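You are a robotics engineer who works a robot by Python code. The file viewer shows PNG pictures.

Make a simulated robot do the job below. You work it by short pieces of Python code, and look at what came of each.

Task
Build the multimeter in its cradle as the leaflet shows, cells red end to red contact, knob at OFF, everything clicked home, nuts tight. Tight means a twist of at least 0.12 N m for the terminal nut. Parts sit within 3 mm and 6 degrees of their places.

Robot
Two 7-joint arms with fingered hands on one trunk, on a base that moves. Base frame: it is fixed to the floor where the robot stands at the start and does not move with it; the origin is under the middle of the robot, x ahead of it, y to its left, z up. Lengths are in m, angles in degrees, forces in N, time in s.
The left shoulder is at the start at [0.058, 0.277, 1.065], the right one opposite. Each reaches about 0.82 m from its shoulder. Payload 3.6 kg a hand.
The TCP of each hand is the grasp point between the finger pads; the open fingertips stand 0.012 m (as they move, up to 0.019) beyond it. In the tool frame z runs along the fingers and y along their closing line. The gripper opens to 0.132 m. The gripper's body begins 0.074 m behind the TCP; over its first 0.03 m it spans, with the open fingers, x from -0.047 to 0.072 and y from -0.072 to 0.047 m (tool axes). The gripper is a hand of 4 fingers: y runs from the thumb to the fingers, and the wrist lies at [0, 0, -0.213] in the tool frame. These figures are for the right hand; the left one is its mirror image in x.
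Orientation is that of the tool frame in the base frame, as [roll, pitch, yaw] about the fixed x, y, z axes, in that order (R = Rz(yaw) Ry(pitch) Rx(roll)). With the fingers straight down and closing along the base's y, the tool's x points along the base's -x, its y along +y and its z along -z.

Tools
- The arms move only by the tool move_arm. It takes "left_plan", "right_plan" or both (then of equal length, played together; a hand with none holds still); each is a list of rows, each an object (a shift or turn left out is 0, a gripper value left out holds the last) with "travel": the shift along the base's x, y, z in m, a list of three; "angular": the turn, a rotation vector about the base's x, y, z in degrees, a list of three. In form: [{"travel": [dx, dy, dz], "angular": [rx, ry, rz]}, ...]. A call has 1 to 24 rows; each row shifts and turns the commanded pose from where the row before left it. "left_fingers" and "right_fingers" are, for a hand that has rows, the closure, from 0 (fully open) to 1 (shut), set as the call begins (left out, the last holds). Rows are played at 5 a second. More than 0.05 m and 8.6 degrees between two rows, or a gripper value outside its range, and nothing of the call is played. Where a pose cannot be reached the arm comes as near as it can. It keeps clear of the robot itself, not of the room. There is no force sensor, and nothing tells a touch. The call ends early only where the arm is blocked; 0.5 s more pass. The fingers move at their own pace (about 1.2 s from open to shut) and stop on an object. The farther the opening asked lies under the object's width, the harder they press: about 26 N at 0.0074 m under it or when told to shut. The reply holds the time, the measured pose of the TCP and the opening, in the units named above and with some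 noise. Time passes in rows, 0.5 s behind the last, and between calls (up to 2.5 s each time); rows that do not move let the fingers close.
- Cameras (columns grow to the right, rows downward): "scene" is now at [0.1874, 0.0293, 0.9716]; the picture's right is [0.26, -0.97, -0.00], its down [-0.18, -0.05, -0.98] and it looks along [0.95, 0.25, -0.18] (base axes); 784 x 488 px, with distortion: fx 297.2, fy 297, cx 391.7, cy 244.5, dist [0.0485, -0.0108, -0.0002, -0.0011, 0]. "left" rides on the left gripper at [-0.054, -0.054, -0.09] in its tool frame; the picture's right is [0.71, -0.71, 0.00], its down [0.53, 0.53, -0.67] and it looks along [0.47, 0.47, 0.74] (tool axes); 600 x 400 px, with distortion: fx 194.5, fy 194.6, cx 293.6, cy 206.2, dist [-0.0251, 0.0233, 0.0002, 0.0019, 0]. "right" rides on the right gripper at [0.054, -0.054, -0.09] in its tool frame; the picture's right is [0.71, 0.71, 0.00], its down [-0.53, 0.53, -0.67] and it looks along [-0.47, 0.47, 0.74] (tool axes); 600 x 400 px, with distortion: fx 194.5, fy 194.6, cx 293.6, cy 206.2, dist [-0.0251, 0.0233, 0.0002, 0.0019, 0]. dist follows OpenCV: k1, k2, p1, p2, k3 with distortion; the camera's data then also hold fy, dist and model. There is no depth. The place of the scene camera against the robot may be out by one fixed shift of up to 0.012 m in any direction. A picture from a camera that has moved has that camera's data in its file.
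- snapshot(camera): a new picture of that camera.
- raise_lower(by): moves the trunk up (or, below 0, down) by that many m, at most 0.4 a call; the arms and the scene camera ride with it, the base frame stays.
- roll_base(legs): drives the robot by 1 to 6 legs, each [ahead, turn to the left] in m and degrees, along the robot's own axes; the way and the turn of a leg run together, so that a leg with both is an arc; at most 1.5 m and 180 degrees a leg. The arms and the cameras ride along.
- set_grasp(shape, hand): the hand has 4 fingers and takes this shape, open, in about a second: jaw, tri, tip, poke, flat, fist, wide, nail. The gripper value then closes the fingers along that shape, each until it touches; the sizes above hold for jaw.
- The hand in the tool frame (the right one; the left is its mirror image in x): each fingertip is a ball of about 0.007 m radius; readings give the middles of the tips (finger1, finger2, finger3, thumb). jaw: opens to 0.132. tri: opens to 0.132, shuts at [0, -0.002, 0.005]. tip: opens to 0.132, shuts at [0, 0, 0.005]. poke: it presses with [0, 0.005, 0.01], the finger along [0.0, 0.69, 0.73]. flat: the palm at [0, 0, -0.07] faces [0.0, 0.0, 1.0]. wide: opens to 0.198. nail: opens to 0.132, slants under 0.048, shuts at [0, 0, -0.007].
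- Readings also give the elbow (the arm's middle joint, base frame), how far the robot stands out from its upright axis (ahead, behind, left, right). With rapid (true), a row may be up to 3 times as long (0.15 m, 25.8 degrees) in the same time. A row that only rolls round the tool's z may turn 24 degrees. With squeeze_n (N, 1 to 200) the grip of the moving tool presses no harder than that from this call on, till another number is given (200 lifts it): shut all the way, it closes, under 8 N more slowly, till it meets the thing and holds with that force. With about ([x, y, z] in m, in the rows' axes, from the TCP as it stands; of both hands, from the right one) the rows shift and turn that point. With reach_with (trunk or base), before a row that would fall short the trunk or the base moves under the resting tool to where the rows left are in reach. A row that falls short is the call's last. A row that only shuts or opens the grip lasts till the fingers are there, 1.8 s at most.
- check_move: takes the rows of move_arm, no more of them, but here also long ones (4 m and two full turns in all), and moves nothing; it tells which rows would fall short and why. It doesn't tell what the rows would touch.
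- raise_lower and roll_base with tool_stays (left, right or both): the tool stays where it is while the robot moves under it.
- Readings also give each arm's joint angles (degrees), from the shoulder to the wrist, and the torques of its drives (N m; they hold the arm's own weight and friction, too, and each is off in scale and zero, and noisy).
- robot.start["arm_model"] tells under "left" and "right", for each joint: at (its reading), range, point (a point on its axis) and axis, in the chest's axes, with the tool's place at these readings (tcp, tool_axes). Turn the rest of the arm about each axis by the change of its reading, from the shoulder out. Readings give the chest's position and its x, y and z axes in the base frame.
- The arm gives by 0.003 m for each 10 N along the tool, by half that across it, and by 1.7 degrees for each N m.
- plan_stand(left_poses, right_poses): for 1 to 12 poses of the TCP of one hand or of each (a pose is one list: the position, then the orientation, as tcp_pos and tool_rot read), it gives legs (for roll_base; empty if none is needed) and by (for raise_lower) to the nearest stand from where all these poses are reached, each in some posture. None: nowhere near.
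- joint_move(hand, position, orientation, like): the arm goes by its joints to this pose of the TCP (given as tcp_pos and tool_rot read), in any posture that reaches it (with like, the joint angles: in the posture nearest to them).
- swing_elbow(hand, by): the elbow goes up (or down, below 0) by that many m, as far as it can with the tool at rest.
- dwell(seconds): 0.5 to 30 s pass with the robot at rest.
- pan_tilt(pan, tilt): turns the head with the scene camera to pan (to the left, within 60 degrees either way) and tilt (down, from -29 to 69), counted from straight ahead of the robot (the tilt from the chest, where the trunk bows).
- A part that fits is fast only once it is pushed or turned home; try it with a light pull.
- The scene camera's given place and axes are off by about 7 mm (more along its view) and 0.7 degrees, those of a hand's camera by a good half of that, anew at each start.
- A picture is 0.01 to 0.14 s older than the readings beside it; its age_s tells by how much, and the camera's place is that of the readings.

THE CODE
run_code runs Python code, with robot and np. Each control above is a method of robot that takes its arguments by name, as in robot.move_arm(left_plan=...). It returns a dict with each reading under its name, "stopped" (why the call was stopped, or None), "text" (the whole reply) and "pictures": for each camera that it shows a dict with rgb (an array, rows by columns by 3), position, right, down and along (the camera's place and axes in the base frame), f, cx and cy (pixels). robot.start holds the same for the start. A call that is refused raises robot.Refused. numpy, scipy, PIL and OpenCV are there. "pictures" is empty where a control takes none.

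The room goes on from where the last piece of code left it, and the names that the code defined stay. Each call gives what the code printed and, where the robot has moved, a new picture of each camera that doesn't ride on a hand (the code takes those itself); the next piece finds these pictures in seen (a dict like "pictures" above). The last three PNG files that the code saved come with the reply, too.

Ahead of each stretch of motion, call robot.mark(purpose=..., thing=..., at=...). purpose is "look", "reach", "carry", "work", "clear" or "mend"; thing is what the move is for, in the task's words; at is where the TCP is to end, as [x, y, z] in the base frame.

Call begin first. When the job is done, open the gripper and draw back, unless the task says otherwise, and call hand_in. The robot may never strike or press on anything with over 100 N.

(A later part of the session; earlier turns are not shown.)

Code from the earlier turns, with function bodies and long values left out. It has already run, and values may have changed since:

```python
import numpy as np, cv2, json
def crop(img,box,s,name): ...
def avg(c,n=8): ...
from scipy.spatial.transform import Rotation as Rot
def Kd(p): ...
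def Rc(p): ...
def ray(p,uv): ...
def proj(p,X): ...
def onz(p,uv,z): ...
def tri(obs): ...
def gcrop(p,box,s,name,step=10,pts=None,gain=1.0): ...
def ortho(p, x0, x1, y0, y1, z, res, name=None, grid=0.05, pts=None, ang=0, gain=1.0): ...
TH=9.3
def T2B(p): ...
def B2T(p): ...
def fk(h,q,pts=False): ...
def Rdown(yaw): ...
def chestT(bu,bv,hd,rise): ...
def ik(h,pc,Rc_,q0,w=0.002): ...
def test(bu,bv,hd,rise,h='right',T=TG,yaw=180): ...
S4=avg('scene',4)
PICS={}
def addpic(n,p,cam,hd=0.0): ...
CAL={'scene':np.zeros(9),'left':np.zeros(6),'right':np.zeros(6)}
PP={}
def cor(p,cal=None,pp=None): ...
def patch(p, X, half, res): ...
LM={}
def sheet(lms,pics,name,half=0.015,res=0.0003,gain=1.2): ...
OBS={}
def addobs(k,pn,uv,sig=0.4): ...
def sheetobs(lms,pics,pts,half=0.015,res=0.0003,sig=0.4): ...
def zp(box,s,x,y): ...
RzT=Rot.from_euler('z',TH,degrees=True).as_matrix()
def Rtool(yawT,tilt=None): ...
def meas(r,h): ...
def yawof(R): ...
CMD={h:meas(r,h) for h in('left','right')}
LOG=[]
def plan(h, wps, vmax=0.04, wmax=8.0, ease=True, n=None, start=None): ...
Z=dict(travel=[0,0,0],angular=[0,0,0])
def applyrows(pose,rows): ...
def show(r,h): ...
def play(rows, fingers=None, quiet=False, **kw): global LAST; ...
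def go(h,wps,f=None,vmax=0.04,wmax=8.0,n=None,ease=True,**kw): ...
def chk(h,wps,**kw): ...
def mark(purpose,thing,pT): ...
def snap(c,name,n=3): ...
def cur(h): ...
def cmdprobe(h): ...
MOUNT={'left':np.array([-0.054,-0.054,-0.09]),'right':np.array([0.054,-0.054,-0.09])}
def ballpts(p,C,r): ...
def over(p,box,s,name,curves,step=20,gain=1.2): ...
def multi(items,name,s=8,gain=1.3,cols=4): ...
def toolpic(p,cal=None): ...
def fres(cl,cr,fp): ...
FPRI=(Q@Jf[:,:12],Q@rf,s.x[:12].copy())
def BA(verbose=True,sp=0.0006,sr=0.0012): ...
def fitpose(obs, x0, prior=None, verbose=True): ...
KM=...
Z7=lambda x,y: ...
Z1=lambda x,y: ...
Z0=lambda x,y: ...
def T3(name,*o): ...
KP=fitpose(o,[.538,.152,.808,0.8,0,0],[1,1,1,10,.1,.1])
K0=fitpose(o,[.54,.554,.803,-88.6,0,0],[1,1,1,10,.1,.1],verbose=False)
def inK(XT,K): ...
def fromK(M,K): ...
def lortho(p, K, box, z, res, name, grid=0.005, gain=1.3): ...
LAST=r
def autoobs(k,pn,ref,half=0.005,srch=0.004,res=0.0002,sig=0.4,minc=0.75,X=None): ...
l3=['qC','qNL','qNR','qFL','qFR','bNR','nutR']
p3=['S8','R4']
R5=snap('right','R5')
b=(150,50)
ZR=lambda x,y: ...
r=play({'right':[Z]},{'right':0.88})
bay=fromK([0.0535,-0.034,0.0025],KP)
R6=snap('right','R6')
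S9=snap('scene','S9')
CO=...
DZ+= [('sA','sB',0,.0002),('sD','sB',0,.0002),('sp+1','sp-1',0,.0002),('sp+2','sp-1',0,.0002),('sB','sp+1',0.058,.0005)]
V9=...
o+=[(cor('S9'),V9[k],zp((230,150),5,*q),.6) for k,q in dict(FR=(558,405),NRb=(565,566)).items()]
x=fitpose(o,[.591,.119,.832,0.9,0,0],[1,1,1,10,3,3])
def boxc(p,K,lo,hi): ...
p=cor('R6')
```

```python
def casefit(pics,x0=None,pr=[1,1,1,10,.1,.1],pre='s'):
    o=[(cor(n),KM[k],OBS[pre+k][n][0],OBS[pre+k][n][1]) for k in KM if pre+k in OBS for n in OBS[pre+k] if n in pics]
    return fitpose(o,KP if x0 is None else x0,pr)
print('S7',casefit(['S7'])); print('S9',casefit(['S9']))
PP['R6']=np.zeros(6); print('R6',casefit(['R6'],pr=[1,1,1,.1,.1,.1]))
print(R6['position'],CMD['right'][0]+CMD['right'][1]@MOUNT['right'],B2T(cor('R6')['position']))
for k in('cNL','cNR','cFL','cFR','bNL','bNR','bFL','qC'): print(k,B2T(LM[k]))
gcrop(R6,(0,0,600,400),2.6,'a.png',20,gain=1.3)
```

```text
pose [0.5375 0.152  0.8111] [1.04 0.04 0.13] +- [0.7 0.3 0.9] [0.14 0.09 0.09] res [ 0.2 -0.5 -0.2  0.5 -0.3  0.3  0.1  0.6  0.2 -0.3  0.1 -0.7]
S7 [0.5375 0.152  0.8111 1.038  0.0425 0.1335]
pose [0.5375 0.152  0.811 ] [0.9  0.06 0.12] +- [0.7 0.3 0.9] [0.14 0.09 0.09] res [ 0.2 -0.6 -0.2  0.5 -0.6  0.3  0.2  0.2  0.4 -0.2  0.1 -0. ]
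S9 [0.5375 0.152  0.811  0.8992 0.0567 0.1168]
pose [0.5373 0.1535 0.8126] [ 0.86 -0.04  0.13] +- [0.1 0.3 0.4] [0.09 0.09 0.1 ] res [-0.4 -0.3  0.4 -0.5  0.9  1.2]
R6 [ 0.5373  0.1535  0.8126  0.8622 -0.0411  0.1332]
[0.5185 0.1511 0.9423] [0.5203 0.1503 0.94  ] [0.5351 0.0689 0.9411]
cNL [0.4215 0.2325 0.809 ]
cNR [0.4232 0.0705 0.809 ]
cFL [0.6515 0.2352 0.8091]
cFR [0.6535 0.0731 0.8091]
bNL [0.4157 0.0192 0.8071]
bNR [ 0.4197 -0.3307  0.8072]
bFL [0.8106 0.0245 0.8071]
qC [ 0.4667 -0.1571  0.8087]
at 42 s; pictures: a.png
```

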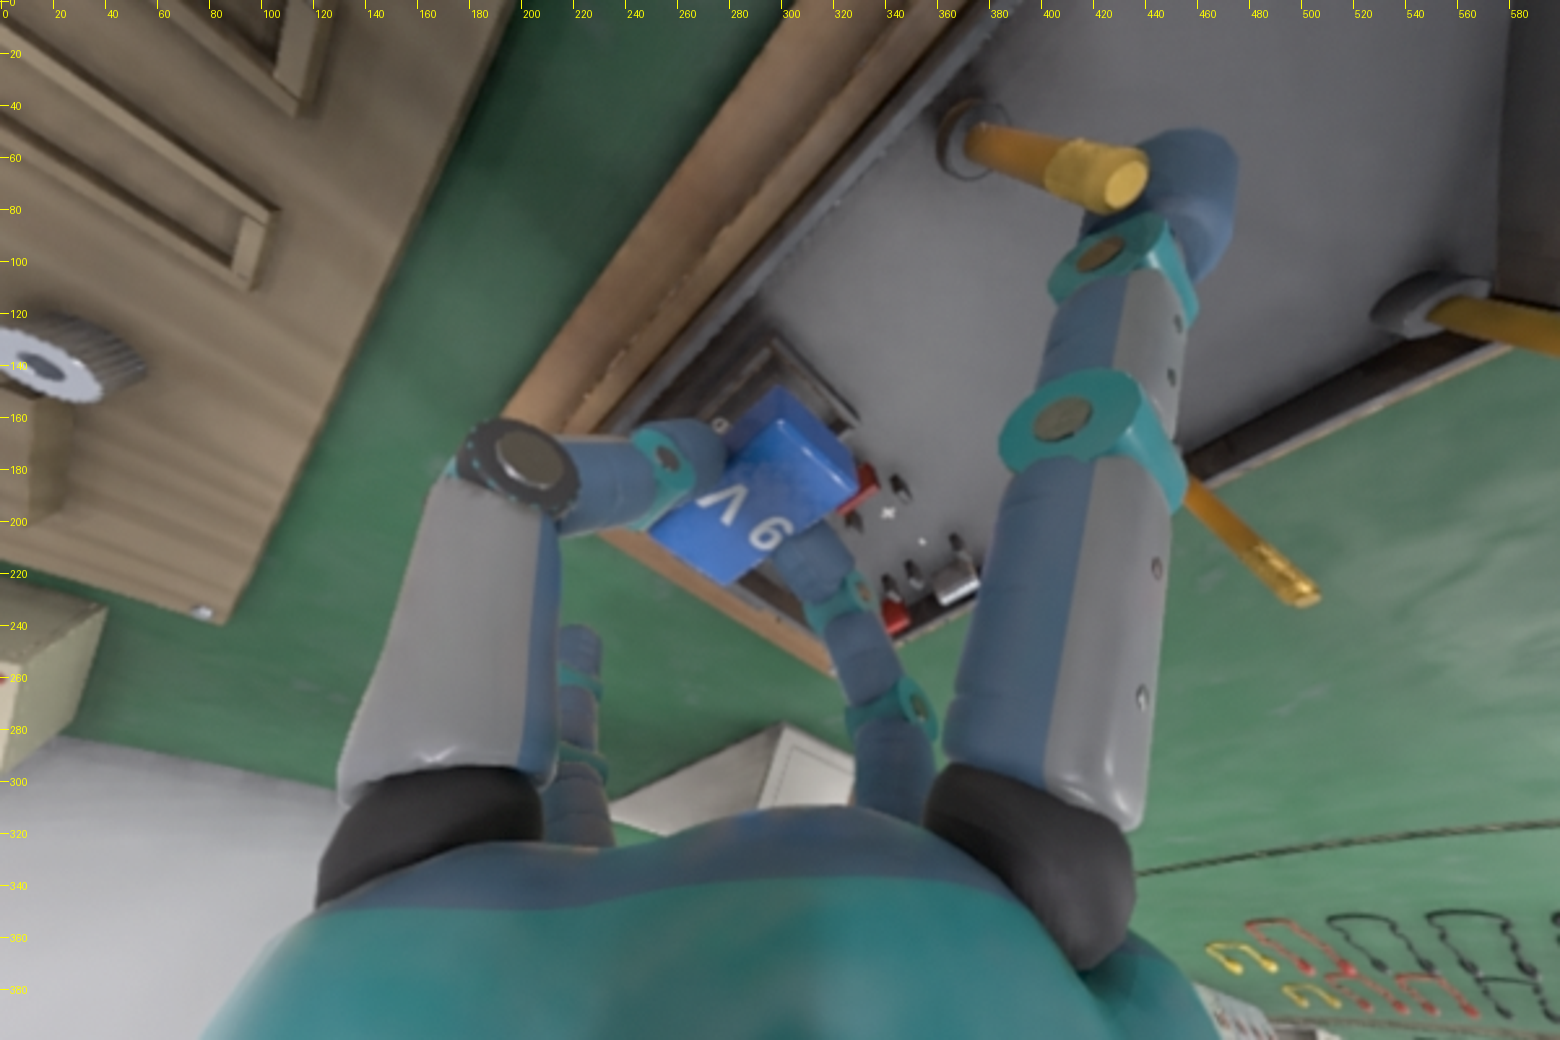

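```python
import scipy.sparse as sps, scipy.sparse.linalg as spl
def blend(p,h,cmd,rd,wc=0.45):
    tp=toolpic(p,np.zeros(6)); Rm=Rc(tp); pm=tp['position']
    Rt=Rc(p)@Rm.T; E=[(cmd,wc),(meas(rd,h),(1-wc)*.55),((p['position']-Rt@pm,Rt),(1-wc)*.45)]
    P=sum(w*e[0] for e,w in E); R=Rot.from_matrix([e[1] for e,w in E]).mean([w+1e-9 for e,w in E]).as_matrix()
    p['position']=P+R@pm; p['right'],p['down'],p['along']=(R@Rm).T; p['tcp']=(P,R); p['sp']=0.0005 if wc>.2 else 0.0007
LOG[0][0]['left']=(LOG[0][0]['left'][0]+[.001,.00015,.0012],LOG[0][0]['left'][1])
for n,i,wc in[('L4',0,.45),('L5',1,.45),('L6',2,.45),('L7',4,.45),('L8',5,.45),('L9',6,.1),('L10',8,.45),('R4',9,.2),('R5',10,.45),('R6',12,.45)]:
    h=PICS[n]['cam']; blend(PICS[n],h,LOG[i][0][h],LOG[i][1],wc); PP[n]=np.zeros(6)
def snap(c,name,n=3,wc=0.45):
    p=addpic(name,avg(c,n),c,LAST['robot x, y, heading'][2]); PP.pop(name,None)
    if c!='scene': blend(p,c,CMD[c],LAST,wc)
    return p
ST={}; PT={}; OB={}
def state(n,x,sig=(1,1,1,30,.05,.05),mean=None): ST[n]=dict(x=np.array(x,float),m=np.array(x if mean is None else mean,float),s=np.array(sig,float))
def point(k,M,sig=(1,1,1)): PT[k]=dict(x=np.array(M,float),m=np.array(M,float),s=np.array(sig,float)*np.ones(3))
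def ob(pn,st,k,uv,sig=.4): OB[(pn,st,k)]=(np.array(uv,float),sig)
def Wd(x,M): return T2B(Rot.from_euler('xyz',[x[4],x[5],x[3]],degrees=True).apply(M)+x[:3])
def WP(st,k): return Wd(ST[st]['x'],PT[k]['x'])
state('W',np.zeros(6),[1e-7]*3+[1e-5]*3)
state('k0',K0); state('k1',[0.5374,0.1516,0.8265,.37,0,0],(1,1,1,30,1,1)); state('k2',KP*[1,1,1,1,0,0])
km=dict(kA='A',kB='B',kC='C',kD='D',k1='k1',k2='k2',k3='k3',k4='k4')
for k in'ABCD': point(k,KM[k],(.0003,.00015,.002))
for k in('k1','k2','k3','k4'): point(k,KM[k],(.0005,.0005,.0003))
point('k4b',(.095,-.065,0),(.0005,.0005,.0005))
for k in('p+1','p+2','p-1','p-2'): point(k,KM[k],(.01,.01,.001))
for k,o in OBS.items():
    if k[0]=='s': st,pk='k2',k[1:]
    elif k in km: st,pk='k0',km[k]
    elif k in PT: st,pk='k0',k
    else: st,pk='W',k; point(k,B2T(LM[k]))
    for n,(uv,sg) in o.items(): ob(n,st,pk,uv,sg)
for k,q in dict(A=(721,768),B=(724,568),C=(225,822),D=(294,605),k1=(809,915),k2=(222,993),k4=(783,382)).items(): ob('S5','k1',k,zp((160,130),4,*q),.6)
for k,q in dict(D=(938,408),A=(58,608),k1=(203,430),k4=(792,720)).items(): ob('L8','k1',k,zp((0,0),2.5,*q),.9)
ob('L8','k1','p+1',zp((0,0),2.5,893,526),.4);ob('L8','k1','p+2',zp((0,0),2.5,998,545),.4)
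for k,q in dict(C=(223,721),k1=(921,824),k2=(218,911),k4=(880,170),k3=(408,207)).items(): ob('S7','k2',k,zp((180,200),5,*q),.6)
for k,q in dict(D=(944,402),A=(53,609),k4=(792,718)).items(): ob('L6','k0',k,zp((0,0),2.5,*q),.7)
ob('L6','k0','p+1',zp((0,0),2.5,895,524),.4);ob('L6','k0','p+2',zp((0,0),2.5,1001,544),.4)
ob('R6','k2','D',zp((0,0),2.6,1302,598),.6); ob('R6','W','bFL',zp((0,0),2.6,202,612),.5)
EQ=[(a,b,2,0,.0002) for a,b in[('A','B'),('A','C'),('A','D'),('cNL','cNR'),('cNL','cFL'),('cNL','cFR'),('bNL','bNR'),('bNL','bFL'),('pC','pNL'),('pC','pNR'),('pC','pFL'),('pC','pFR'),('pC','qC'),('pC','qNL'),('pC','qNR'),('pC','qFL'),('pC','qFR'),('covR','covY'),('covR','covB'),('covR','covK'),('p+1','p+2'),('p+1','p-1'),('p+1','p-2')]]
def BA2(show_=(),sp=0.0007,sr=0.0012,iters=8,cal=True):
    G={}
    for (n,st,k),o in OB.items(): G.setdefault((n,st),[]).append((k,o))
    pn=sorted({n for n,_ in G}); sts=sorted({s for _,s in G}); ks=sorted({k for (_,_,k) in OB})
    I={}; x=[];m=[];sg=[]
    def add(key,v,mm,ss): I[key]=len(x); x.extend(v); m.extend(mm); sg.extend(ss)
    add('scene',CAL['scene'],np.zeros(9),[.008]*3+[.004,.004,.006]+[.005]*3)
    for h in('left','right'): add(h,CAL[h],np.zeros(6),[.005]*3+[.003]*3)
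    for n in pn: add(('p',n),PP.get(n,np.zeros(6)),np.zeros(6),[sr]*3+[PICS[n].get('sp',sp)]*3)
    for s in sts: add(('s',s),ST[s]['x'],ST[s]['m'],ST[s]['s'])
    for k in ks: add(('k',k),PT[k]['x'],PT[k]['m'],PT[k]['s'])
    x=np.array(x);m=np.array(m);sg=np.array(sg);N=len(x)
    for it in range(iters):
        H=np.diag(1/sg**2); g=(x-m)/sg**2; RES={}
        for (n,st),L in G.items():
            c=PICS[n]['cam']; nc=9 if c=='scene' else 6
            idx=np.r_[I[c]:I[c]+nc,I['p',n]:I['p',n]+6,I['s',st]:I['s',st]+6]; ki=np.array([I['k',k] for k,_ in L])
            M=x[ki[:,None]+np.arange(3)]; uv=np.array([o[0] for _,o in L]); w=1/np.array([o[1] for _,o in L])
            y=x[idx]; p0=cor(n,y[:nc],y[nc:nc+6]); X0=Wd(y[nc+6:],M); u0=proj(p0,X0); e=u0-uv; RES[n,st]=(e,[k for k,_ in L])
            mm=np.linalg.norm(e,axis=1)*w; w=w*np.sqrt(np.minimum(1,2/np.maximum(mm,1e-9)))
            J=np.zeros((len(L),2,len(idx)+3*len(L)))
            for a in range(len(idx)):
                y2=y.copy(); y2[a]+=1e-6
                J[:,:,a]=((proj(cor(n,y2[:nc],y2[nc:nc+6]),X0) if a<nc+6 else proj(p0,Wd(y2[nc+6:],M)))-u0)/1e-6
            for a in range(3):
                d=(proj(p0,Wd(y[nc+6:],M+1e-6*np.eye(3)[a]))-u0)/1e-6
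                for i in range(len(L)): J[i,:,len(idx)+3*i+a]=d[i]
            J=(J*w[:,None,None]).reshape(2*len(L),-1); al=np.r_[idx,(ki[:,None]+np.arange(3)).ravel()]
            H[np.ix_(al,al)]+=J.T@J; g[al]+=J.T@(e*w[:,None]).ravel()
        for a,b,ax,d,s in EQ:
            ka,kb=(('k',a),('k',b)) if ('k',a) in I else (('s',a),('s',b))
            if ka in I and kb in I:
                i,j=I[ka]+ax,I[kb]+ax; r_=(x[i]-x[j]-d)/s**2; g[i]+=r_;g[j]-=r_; H[i,i]+=1/s**2;H[j,j]+=1/s**2;H[i,j]-=1/s**2;H[j,i]-=1/s**2
        H[9:21,9:21]+=FPRI[0].T@FPRI[0]; g[9:21]+=FPRI[0].T@(FPRI[0]@(x[9:21]-FPRI[2])+FPRI[1])
        D=1/np.sqrt(np.diag(H)); dx=-D*np.linalg.solve(H*D[:,None]*D,g*D); x=x+dx
        if np.abs(dx/D).max()<0.1: break
    global COV,IDX
    COV=np.linalg.inv(H*D[:,None]*D)*D[:,None]*D; IDX=I; sd=np.sqrt(np.diag(COV))
    for c in CAL: CAL[c]=x[I[c]:I[c]+len(CAL[c])].copy()
    for n in pn: PP[n]=x[I['p',n]:I['p',n]+6].copy()
    for s in sts: ST[s]['x']=x[I['s',s]:I['s',s]+6].copy()
    for k in ks: PT[k]['x']=x[I['k',k]:I['k',k]+3].copy()
    for s in show_:
        if s in CAL: print(s,'deg',np.degrees(CAL[s][:3]).round(2),'mm',(CAL[s][3:]*1000).round(1),'+-',(sd[I[s]+3:I[s]+6]*1000).round(1))
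        elif s in PICS:
            for (n,st),(e,kk) in RES.items():
                if n==s: print(n,st,{k:a.round(1).tolist() for k,a in zip(kk,e)} if st!='W' or len(kk)<5 else 'rms %.2f'%np.sqrt((e**2).sum(1).mean()))
            print('   pp',np.degrees(PP[s][:3]).round(2),B2T(PP[s][3:]*1000).round(1))
        elif ('s',s) in I: print('state',s,ST[s]['x'][:3],ST[s]['x'][3:].round(2),'+-',(sd[I['s',s]:I['s',s]+3]*1000).round(1),sd[I['s',s]+3:I['s',s]+6].round(2))
        elif ('k',s) in I: print('point',s,PT[s]['x'],'+-',(sd[I['k',s]:I['k',s]+3]*1000).round(1))
    return RES
for k in('k1','k2','k3','k4'): pass
ST['kt']=ST.pop('k0');ST['kh']=ST.pop('k1');ST['ks']=ST.pop('k2')
OB={(n,dict(k0='kt',k1='kh',k2='ks').get(s,s),k):v for (n,s,k),v in OB.items()}
# the 9 V block
for k,M in V9.items(): point('9'+k,M,(.0005,.0005,.0007 if M[2]>0 else .0002))
point('9NL_b',(.022,.0122,0),(.0005,.0005,.0002))
state('9t',[.4698,-.2918,.806,89.5,0,0]); state('9h',[.591,.119,.832,.9,0,0],(1,1,1,30,2,2))
for k,(a,b,c) in {'FR':((958,838),(1158,812),(442,693)),'NR':((1158,824),(1333,813),(670,490)),'FL':((1050,946),(1199,877),(571,778)),'NL':((1263,932),(1381,880),(801,607))}.items():
    ob('S7','9t','9'+k,Z7(*a)[1],.6);ob('S1','9t','9'+k,Z1(*b)[1],.6);ob('R5','9t','9'+k,ZR(*c)[1],.6)
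ob('R5','9t','9NRb',ZR(662,432)[1],.6)
for k,q in dict(NR=(701,497),NL=(805,588),FL=(624,717),FR=(524,647),NRb=(696,449)).items(): ob('R6','9h','9'+k,zp((100,20),3.5,*q),.7)
for k,q in dict(FR=(558,405),NRb=(565,566)).items(): ob('S9','9h','9'+k,zp((230,150),5,*q),.7)
RES=BA2(['scene','left','right','R6','R5','S9','S7','L5','L6','L8','kt','kh','ks','9t','9h','A','B','C','D','p+1','p-1','cNL','bNL','pC'])
print(inK(ST['9h']['x'][:3],ST['ks']['x']))
```

```text
scene deg [ 0.09  0.1  -0.54] mm [-4.2 -2.8 -8.2 -1.3  5.1 -0.7] +- [0.6 1.2 1. ]
left deg [-0.33 -0.01 -0.16] mm [-2.  -3.9  3.6] +- [0.1 0.5 0.6]
right deg [-0.3   0.19  0.15] mm [3.2 0.7 2.2] +- [0.1 0.5 0.6]
R6 ks {'B': [-0.2, -0.1], 'p+1': [0.1, -0.2], 'p-1': [0.3, 0.2], 'D': [0.3, -0.1]}
R6 W {'bFL': [0.0, 0.0]}
R6 9h {'9NR': [0.0, -0.1], '9NL': [-0.3, 0.1], '9FL': [-0.1, -0.2], '9FR': [-0.1, 0.5], '9NRb': [0.3, -0.2]}
   pp [0.01 0.01 0.06] [-0.1 -0.6 -0.4]
R5 W {'bNR': [-0.1, -0.0], 'qNR': [0.1, 0.2]}
R5 9t {'9FR': [0.0, -0.2], '9NR': [-0.3, -0.0], '9FL': [0.2, 0.2], '9NL': [0.1, 0.2], '9NRb': [0.0, -0.3]}
   pp [0.02 0.01 0.01] [-0.1  0.2  0.1]
S9 W rms 0.10
S9 ks {'A': [-0.1, -0.3], 'B': [-0.2, 0.2], 'D': [-0.1, 0.0], 'p+1': [0.0, -0.1], 'p-1': [0.1, -0.0], 'p+2': [0.1, -0.1]}
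S9 9h {'9FR': [-0.2, -0.2], '9NRb': [-0.1, 0.3]}
   pp [-0.    0.01 -0.  ] [ 0.4  0.2 -0.2]
S7 W rms 0.13
S7 ks {'A': [-0.3, -0.1], 'B': [-0.3, 0.3], 'D': [0.1, -0.0], 'p+1': [0.1, 0.1], 'p-1': [0.2, -0.3], 'p+2': [0.2, -0.2], 'C': [0.3, 0.2], 'k1': [-0.0, 0.4], 'k2': [-0.1, 1.5], 'k4': [0.1, -0.7], 'k3': [-0.3, -0.9]}
S7 9t {'9FR': [-0.2, 0.3], '9NR': [0.5, 0.1], '9FL': [0.1, -0.2], '9NL': [0.1, -0.5]}
   pp [-0.   -0.03  0.01] [ 0.   0.2 -0.3]
L5 W {'cFR': [-0.3, -0.7], 'cFL': [0.0, -0.1]}
L5 kt {'A': [-0.2, -1.0], 'D': [-0.1, 0.0], 'k4': [0.6, 0.2], 'p+1': [0.2, 0.1], 'p+2': [0.2, -0.0], 'p-1': [-0.0, -0.0], 'p-2': [-0.2, 0.2]}
   pp [0.03 0.   0.01] [ 0.2 -0.2 -0.1]
L6 kt {'D': [0.0, 0.0], 'A': [0.0, 0.2], 'k4': [0.2, 0.7], 'p+1': [-0.0, 0.1], 'p+2': [-0.1, -0.3]}
   pp [0.   0.01 0.02] [ 0.  -0.1  0. ]
L8 W rms 0.47
L8 kh {'D': [-0.2, -0.2], 'A': [-0.1, 1.1], 'k1': [1.1, 0.1], 'k4': [-0.3, 0.2], 'p+1': [-0.1, -0.1], 'p+2': [0.0, -0.1]}
   pp [-0.02 -0.02 -0.02] [ 0.1 -0.2 -0.1]
state kt [0.5408 0.5544 0.8021] [-88.69  -0.02   0.04] +- [0.3 0.4 0.8] [0.12 0.05 0.05]
state kh [0.5374 0.1523 0.8264] [ 0.47 -0.01  0.07] +- [0.3 0.4 0.8] [0.15 0.19 0.14]
state ks [0.5382 0.1523 0.8098] [ 0.92 -0.01  0.02] +- [0.4 0.3 0.9] [0.13 0.05 0.05]
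state 9t [ 0.4704 -0.2918  0.8061] [89.48 -0.   -0.  ] +- [0.4 0.5 0.9] [0.63 0.05 0.05]
state 9h [0.5898 0.1184 0.8329] [1.01 0.36 1.1 ] +- [0.8 0.6 1.2] [0.83 1.25 1.05]
point A [-0.081  -0.05    0.0603] +- [0.2 0.1 0.3]
point B [-0.026  -0.05    0.0605] +- [0.2 0.1 0.3]
point C [-0.081   0.05    0.0604] +- [0.2 0.1 0.3]
point D [-0.0258  0.0501  0.0603] +- [0.2 0.1 0.3]
point p+1 [0.0416 0.0183 0.0021] +- [0.3 0.2 0.3]
point p-1 [0.0409 0.0371 0.0021] +- [0.3 0.2 0.3]
point cNL [0.4215 0.2325 0.8084] +- [0.3 0.3 0.8]
point bNL [0.4159 0.0192 0.8064] +- [0.3 0.3 0.8]
point pC [ 0.4992 -0.183   0.808 ] +- [0.4 0.4 0.8]
[ 0.051  -0.0347  0.0231]
at 42 s; pictures: none, as the robot has not moved
```

```python
KP=ST['ks']['x'].copy()
c=cur('right')
go('right',[(c+[.001,.0007,-.008],None),(c+[.001,.0007,-.0212],None)],vmax=0.005,ease=False)
R7=snap('right','R7',wc=.1); S10=snap('scene','S10'); print(LAST['right_fingertips'])
gcrop(R7,(200,80,420,280),6,'a.png',20,gain=1.6)
gcrop(S10,(260,200,400,320),8,'b.png',10,gain=1.5)
```

```text
t43.8 right T[0.591  0.12   0.8289] yaw -179.1 err mm [-1.   0.2  0.1] deg [ 0.  -0.2  0. ] open 0.0289 stop None
   q [54.9, 29.7, -72.8, 90.5, 60.8, -81.0, 4.9] tq [11.27, 3.45, 5.93, 2.55, -0.16, 0.25, 0.26]
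[[0.0836, 0.0001, 0.0003], [0.0004, 0.0156, 0.0033], [-0.0769, 0.0001, 0.0035], [0.0, -0.0168, 0.0029]]
at 44 s; pictures: scene, a.png, b.png
```

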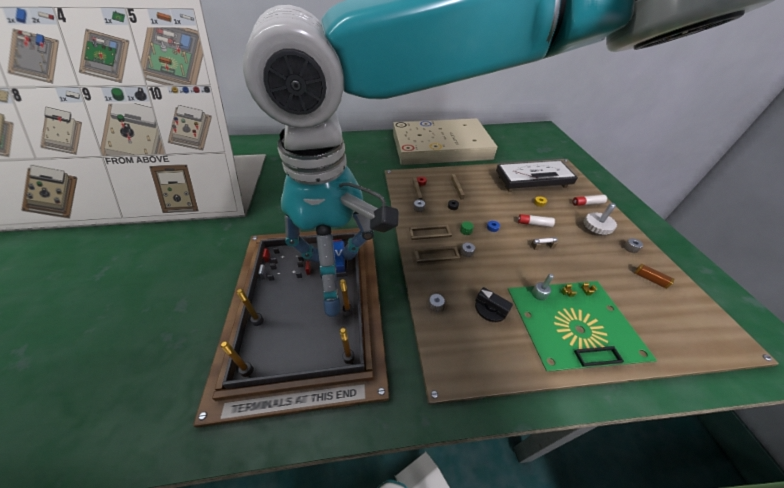

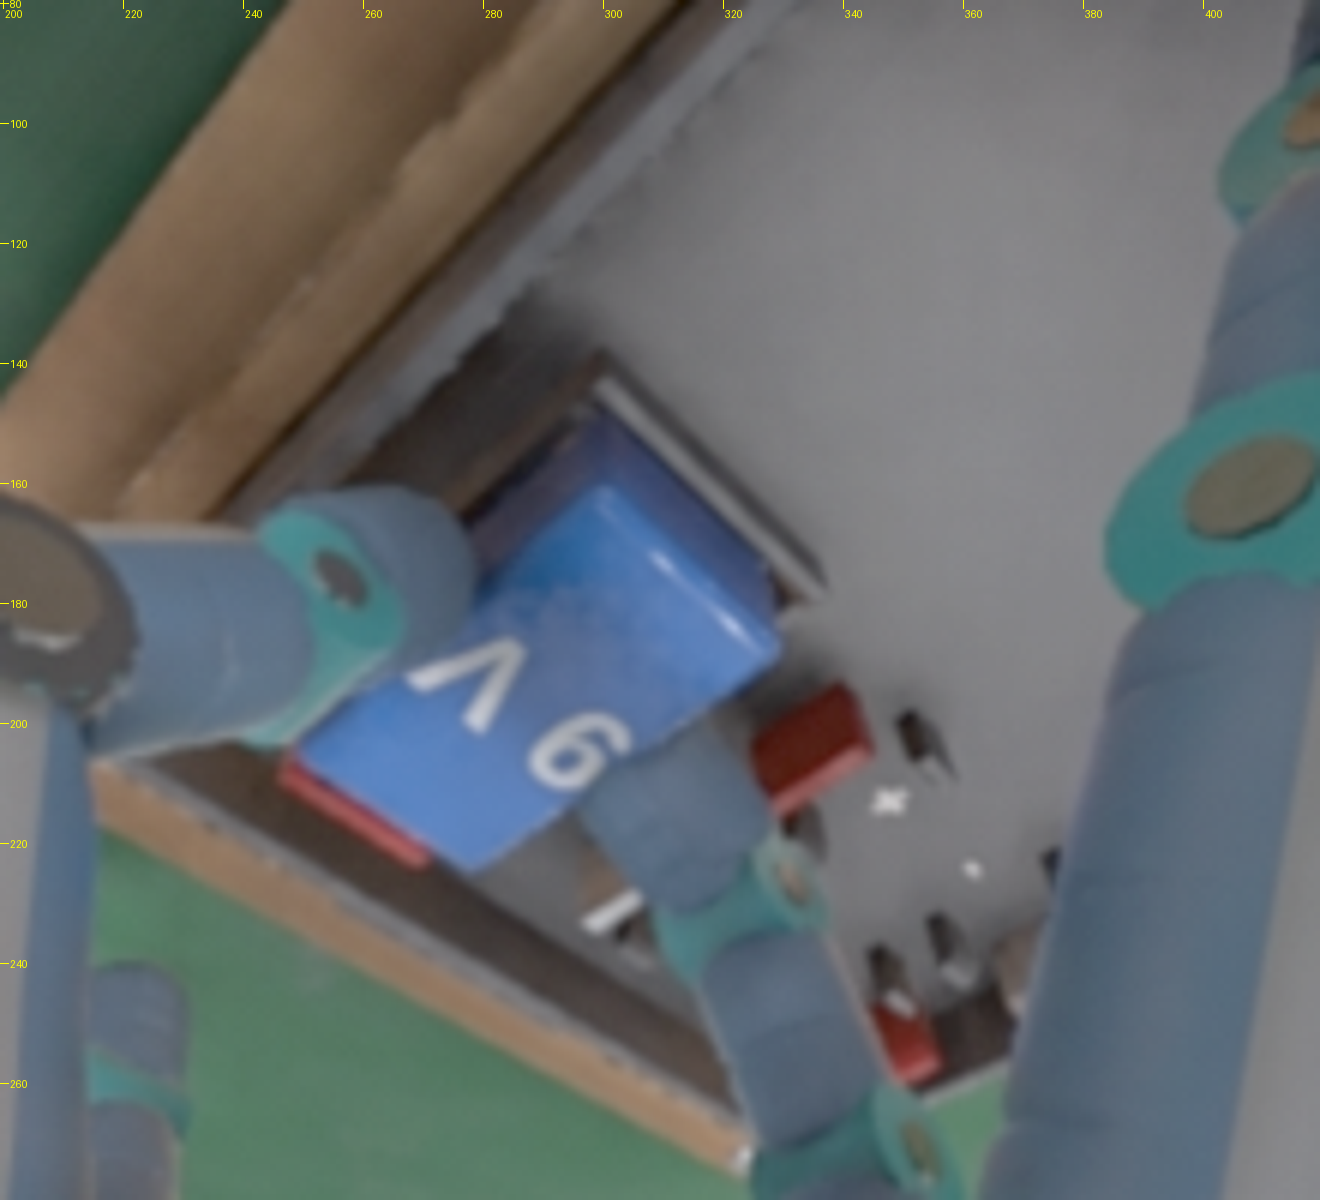

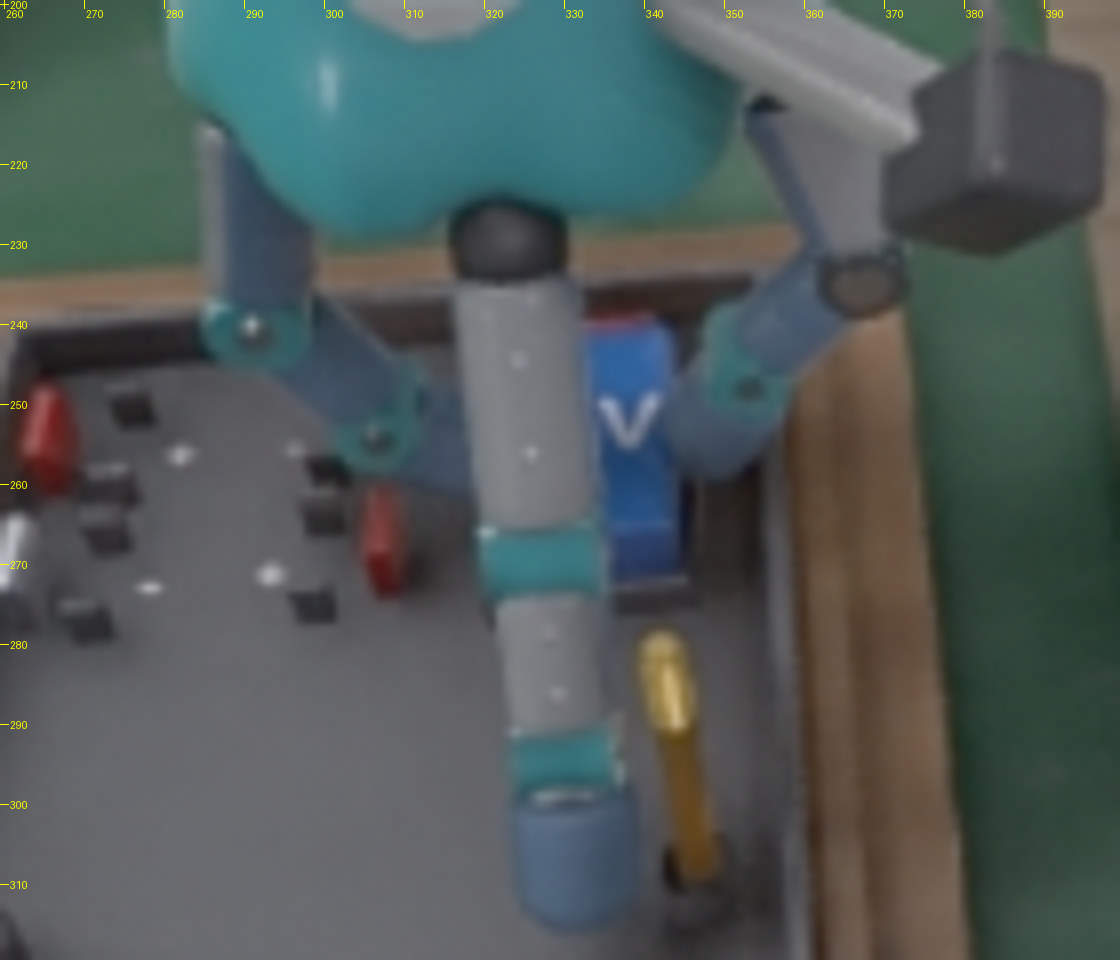

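```python
def shift(a,b,box,srch=12):
    A=cv2.cvtColor(a['rgb'],cv2.COLOR_RGB2GRAY).astype(np.float32);B=cv2.cvtColor(b['rgb'],cv2.COLOR_RGB2GRAY).astype(np.float32)
    x0,y0,x1,y1=box; t=A[y0:y1,x0:x1]; xa,ya=max(x0-srch,0),max(y0-srch,0); m=cv2.matchTemplate(B[ya:y1+srch,xa:x1+srch],t,cv2.TM_CCOEFF_NORMED)
    i,j=np.unravel_index(m.argmax(),m.shape); i=min(max(i,1),m.shape[0]-2); j=min(max(j,1),m.shape[1]-2)
    di=.5*(m[i-1,j]-m[i+1,j])/(m[i-1,j]-2*m[i,j]+m[i+1,j]); dj=.5*(m[i,j-1]-m[i,j+1])/(m[i,j-1]-2*m[i,j]+m[i,j+1])
    return np.array([xa+j+dj-x0,ya+i+di-y0]).round(2),round(float(m.max()),2)
def jac(h,rd):
    q=np.array(rd[h+'_joint angles']); C=RzT.T@np.array(rd['chest axes']).T; p0,R0=fk(h,q); J=np.zeros((6,7))
    for i in range(7):
        d=np.zeros(7); d[i]=0.01; p,R=fk(h,q+d); J[:3,i]=C@(p-p0)/np.radians(.01); J[3:,i]=C@Rot.from_matrix(R@R0.T).as_rotvec()/np.radians(.01)
    return J
def force(h,ref,rd=None):
    rd=rd or LAST; dt=np.array(rd[h+'_joint torques'])-ref[h+'_joint torques']; J=jac(h,rd); w=1/np.array([.6,.6,.4,.4,.12,.12,.06])
    A=np.vstack([J.T*w[:,None],np.diag([.1,.1,.01,5,5,2])]); f=np.linalg.lstsq(A,np.r_[dt*w,np.zeros(6)],rcond=None)[0]
    print('   force by hand N',f[:3].round(1),'Nm',f[3:].round(2)); return f
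ref=LOG[-2][1]; force('right',ref)
mark('work','9 V block',cur('right')+[0,0,-.005])
go('right',[(cur('right')+[0,0,-.005],None)],n=3); force('right',ref); print(LAST['right_fingertips'])
R8=snap('right','R8',wc=0); S11=snap('scene','S11')
print('block',shift(R7,R8,(268,185,305,212)),'floor',shift(R7,R8,(342,207,366,228)),'scene block',shift(S10,S11,(334,247,343,257),5),'scene hand',shift(S10,S11,(318,240,334,275),5))
gcrop(R8,(200,80,420,280),6,'a.png',20,gain=1.6)
```

```text
force by hand N [ 0.2  0.8 -1.8] Nm [-0.13  0.01  0.01]
t44.5 right T[0.5915 0.1205 0.8284] yaw -179.1 err mm [-0.4  0.7  4.6] deg [ 0.1 -0.2  0. ] open 0.0292 stop None
   q [55.6, 29.8, -73.8, 90.1, 61.5, -80.1, 5.1] tq [9.68, 3.13, 4.31, 0.76, -0.49, 0.81, 0.24]
   force by hand N [  2.3   3.7 -10.8] Nm [-0.16  0.12  0.02]
[[0.0836, 0.0001, 0.0003], [-0.0014, 0.0153, 0.0016], [-0.0769, 0.0001, 0.0035], [0.0, -0.0168, 0.0029]]
block (array([0.19, 0.38]), 0.97) floor (array([0.09, 0.43]), 0.94) scene block (array([-0.75,  0.18]), 0.94) scene hand (array([-0.81,  0.31]), 0.95)
at 45 s; pictures: scene, a.png
```

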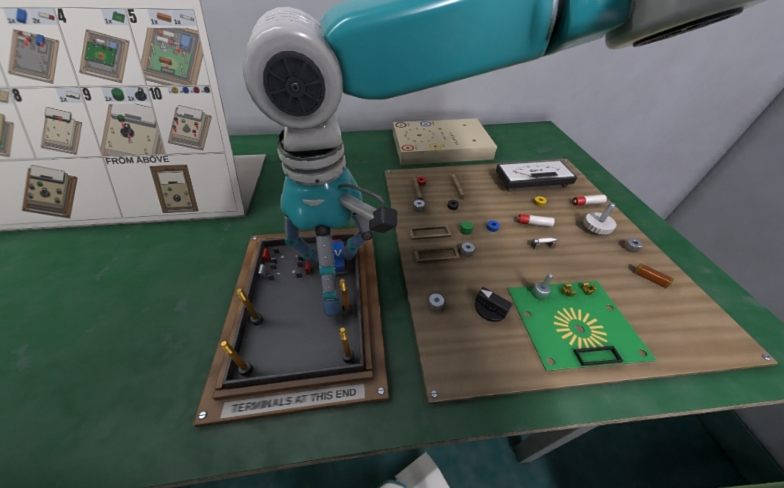

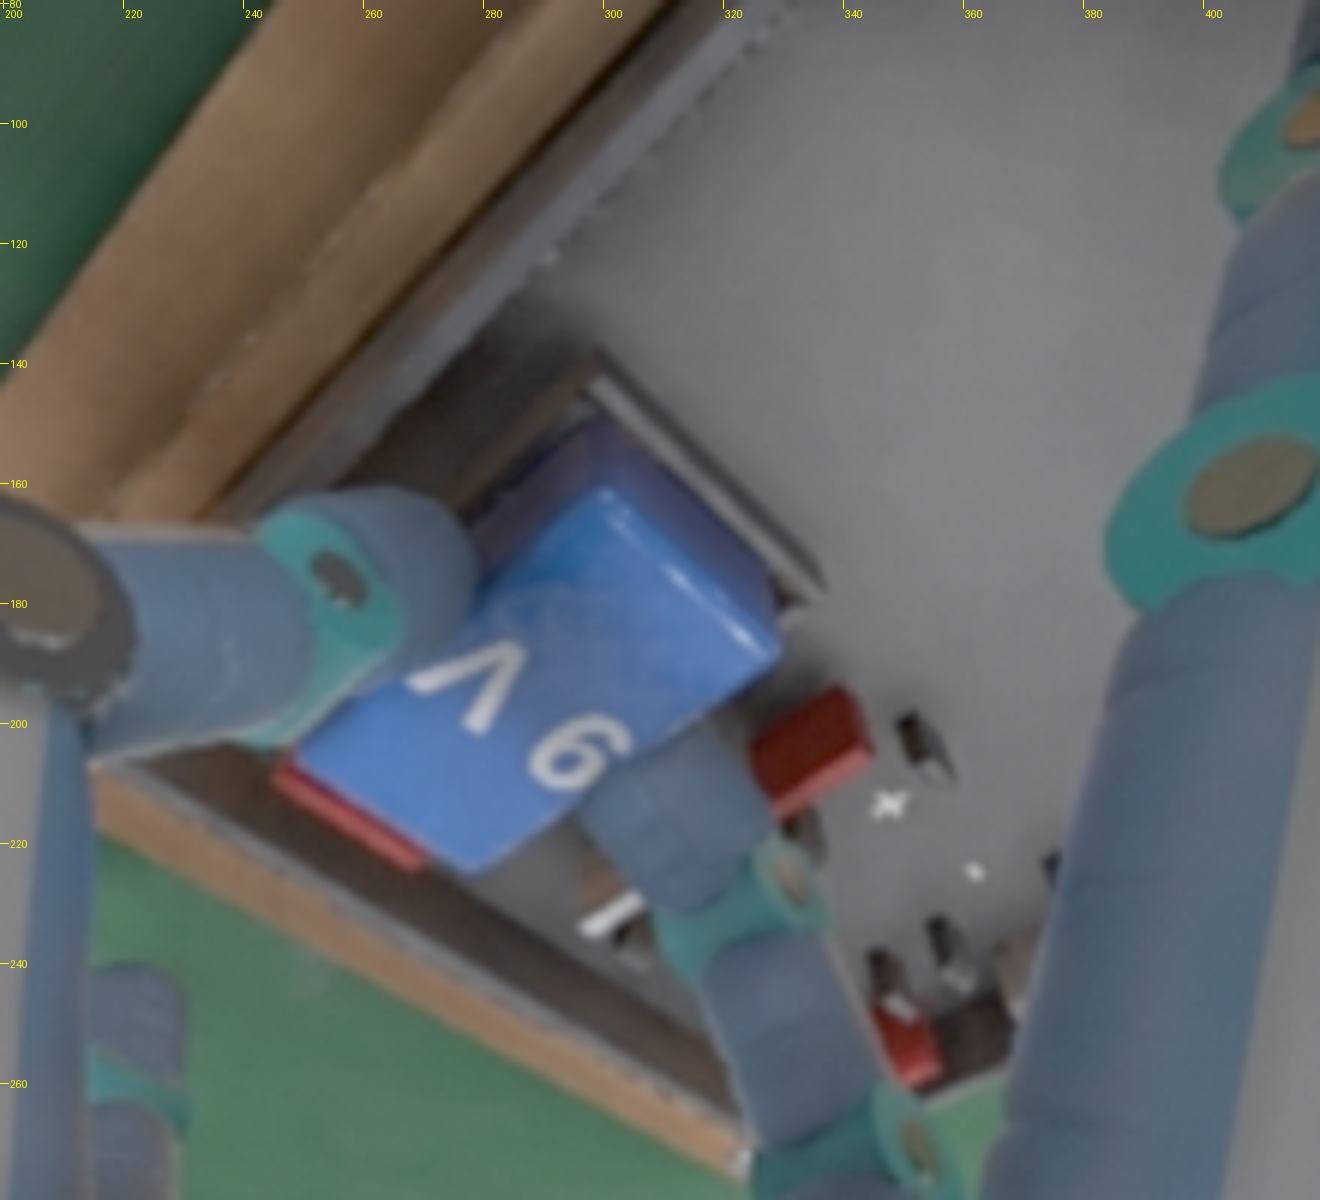

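```python
go('right',[(cur('right')+[0,0,.0085],None)],n=3); force('right',ref); print(LAST['right_fingertips'])
R9=snap('right','R9',wc=0); S12=snap('scene','S12')
print('block',shift(R7,R9,(268,185,305,212)),'floor',shift(R7,R9,(342,207,366,228)),'scene block',shift(S10,S12,(334,247,343,257),5),'scene hand',shift(S10,S12,(318,240,334,275),5),'scene floor',shift(S10,S12,(260,246,286,282),5))
gcrop(R9,(200,80,420,280),6,'a.png',20,gain=1.6)
```

```text
t45.5 right T[0.5917 0.1201 0.8332] yaw -179.1 err mm [-0.2  0.3  0.9] deg [ 0.  -0.2  0. ] open 0.0292 stop None
   q [55.9, 30.2, -73.5, 91.0, 61.8, -80.7, 5.4] tq [11.88, 4.02, 6.19, 2.86, -0.03, 0.17, 0.26]
   force by hand N [ 0.  -0.1  0.2] Nm [-0.07  0.06  0.01]
[[0.0836, 0.0001, 0.0003], [-0.0001, 0.0158, 0.0024], [-0.0769, 0.0001, 0.0035], [0.0, -0.0168, 0.0029]]
block (array([0.11, 0.15]), 0.99) floor (array([-0.85, -3.45]), 0.94) scene block (array([-1.01, -2.04]), 0.97) scene hand (array([-1.57, -2.69]), 0.91) scene floor (array([-0.24, -0.26]), 0.97)
at 46 s; pictures: scene, a.png
```

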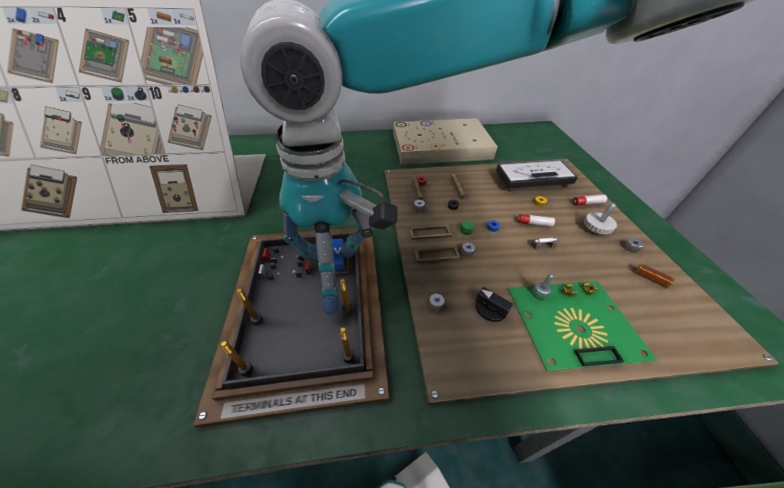

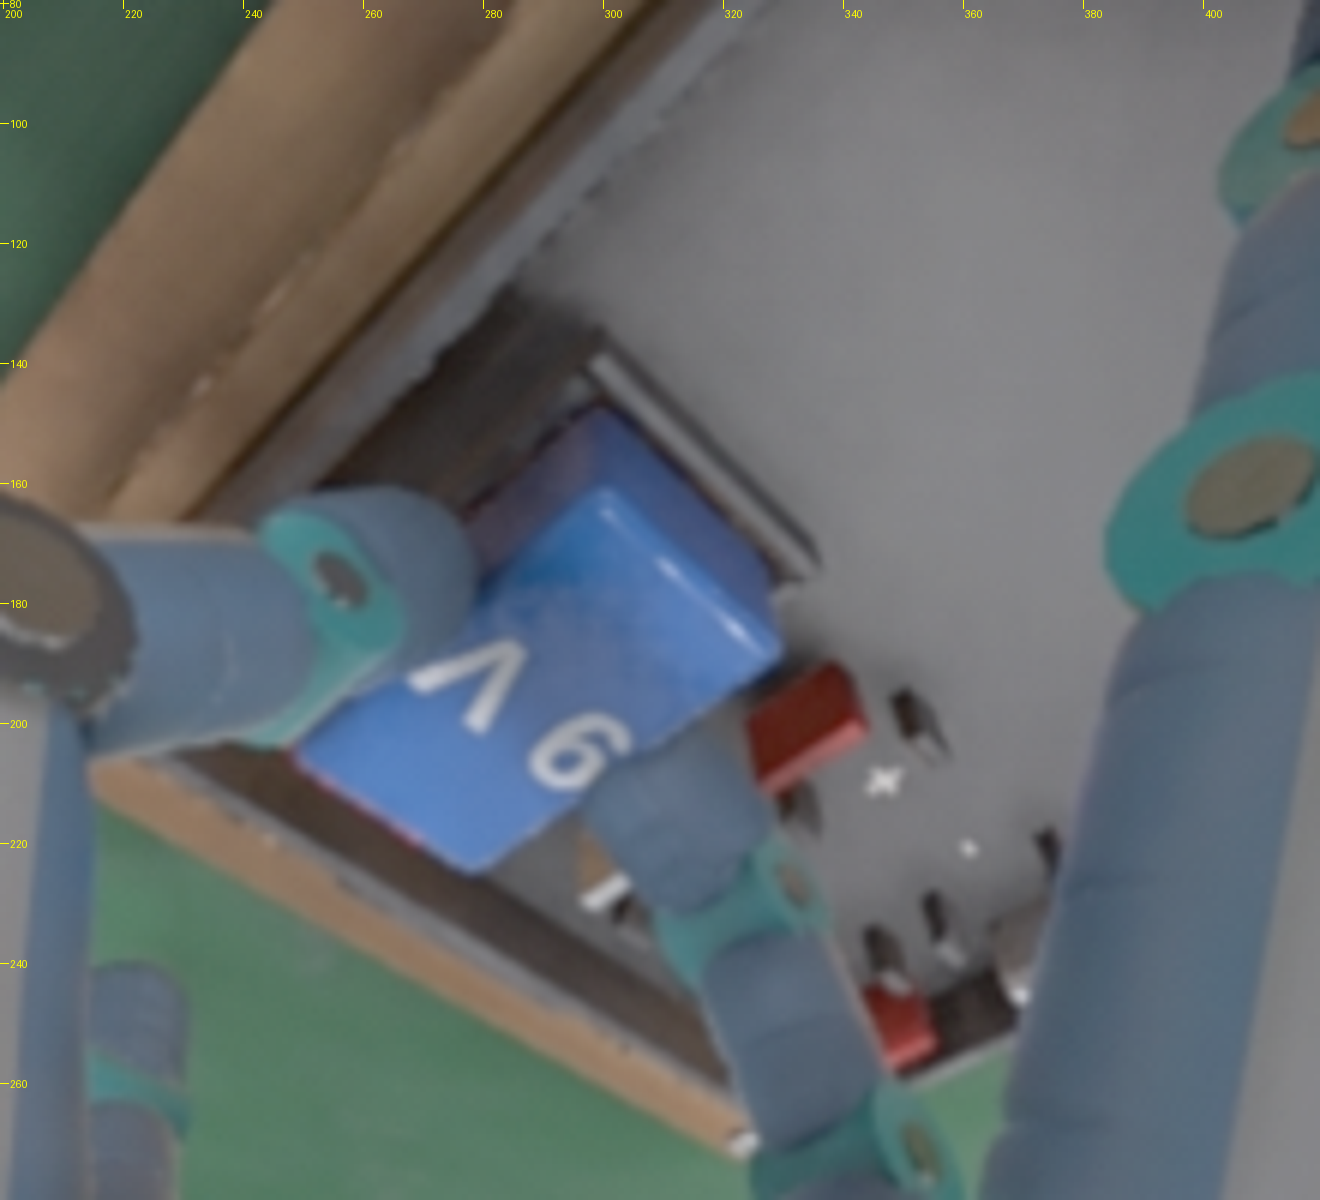

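```python
b=(200,80)
state('9p',[.591,.12,.812,.9,0,0],(1,1,1,30,2,2))
for k,q in dict(NR=(603,485),NL=(783,651),FL=(470,874),FR=(294,757)).items(): ob('R7','9p','9'+k,zp(b,6,*q),.6)
ob('R7','ks','p+1',zp(b,6,889,801),.3); ob('R7','ks','p-1',zp(b,6,972,869),.3)
for k,q in {'p+1':(271,574),'p-1':(149,587),'p+2':(181,455),'B':(662,648)}.items(): ob('S10','ks',k,zp((260,200),8,*q),.35)
ob('S10','9p','9FR',zp((260,200),8,667,325),.6); ob('S10','9p','9NR',zp((260,200),8,683,527),.7)
def aut(pn,ref,ks,st='W',half=0.005,srch=0.004,res=0.0002,sig=0.3,minc=0.8,st_ref=None):
    out={}
    for k in ks:
        sr=st_ref or st
        if (ref,sr,k) not in OB: continue
        X=WP(st,k); Xr=onz(cor(ref),OB[ref,sr,k][0],WP(sr,k)[2])
        a=patch(cor(ref),Xr,half,res).astype(np.float32); bb=patch(cor(pn),X,half+srch,res).astype(np.float32)
        a=cv2.GaussianBlur(a,(0,0),2); bb=cv2.GaussianBlur(bb,(0,0),2)
        m=cv2.matchTemplate(bb,a,cv2.TM_CCOEFF_NORMED); i,j=np.unravel_index(m.argmax(),m.shape)
        if not m.max()>=minc or i in(0,m.shape[0]-1) or j in(0,m.shape[1]-1) or (bb.sum(2)==0).any(): continue
        di=.5*(m[i-1,j]-m[i+1,j])/(m[i-1,j]-2*m[i,j]+m[i+1,j]); dj=.5*(m[i,j-1]-m[i,j+1])/(m[i,j-1]-2*m[i,j]+m[i,j+1])
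        n=(m.shape[0]-1)/2; d=np.array([-(i+di-n)*res,-(j+dj-n)*res,0])
        ob(pn,st,k,proj(cor(pn),X+T2B(d)),sig); out[k]=(d[:2]*1000).round(1).tolist()
    return out
STAT=['cNL','cNR','cFL','cFR','bNL','bNR','bFL']
print(aut('S10','S7',STAT))
BA2(['R7','S10','9p','ks']); KP=ST['ks']['x'].copy(); print(inK(ST['9p']['x'][:3],KP))
p=cor('R7'); over(R7,(220,110,380,260),7,'a.png',boxc(p,KP,(.028,-.0485,.0021),(.079,-.0195,.0071))+boxc(p,ST['9p']['x'],(-.022,-.0122,0),(.022,.0122,.0165)),10,gain=1.6)
crop(S4['rgb'],(0,10,215,90),7.5,'b.png')
```

```text
{'cNL': [-0.2, -0.0], 'cNR': [-0.2, -0.1], 'cFL': [0.2, -0.0], 'bNL': [-0.2, -0.3], 'bNR': [-0.1, -0.6], 'bFL': [0.8, -0.6]}
R7 9p {'9NR': [-0.1, -0.1], '9NL': [0.1, -0.3], '9FL': [-0.1, 0.1], '9FR': [-0.1, -0.1]}
R7 ks {'p+1': [-0.1, 0.1], 'p-1': [0.0, -0.0]}
   pp [-0.01 -0.01 -0.02] [ 0.4 -0.9 -0.2]
S10 ks {'p+1': [-0.0, -0.0], 'p-1': [0.1, 0.2], 'p+2': [-0.1, -0.0], 'B': [-0.1, -0.1]}
S10 9p {'9FR': [0.0, 0.1], '9NR': [-1.4, -0.9]}
S10 W rms 0.11
   pp [-0.    0.01  0.01] [ 0.3  0.2 -0.2]
state 9p [0.5898 0.118  0.8144] [1.29 0.89 0.64] +- [0.8 0.7 1.2] [0.78 1.28 1.02]
state ks [0.538  0.1524 0.81  ] [ 0.9  -0.01  0.02] +- [0.3 0.3 0.9] [0.13 0.05 0.05]
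[ 0.0512 -0.0352  0.0044]
at 46 s; pictures: a.png, b.png
```

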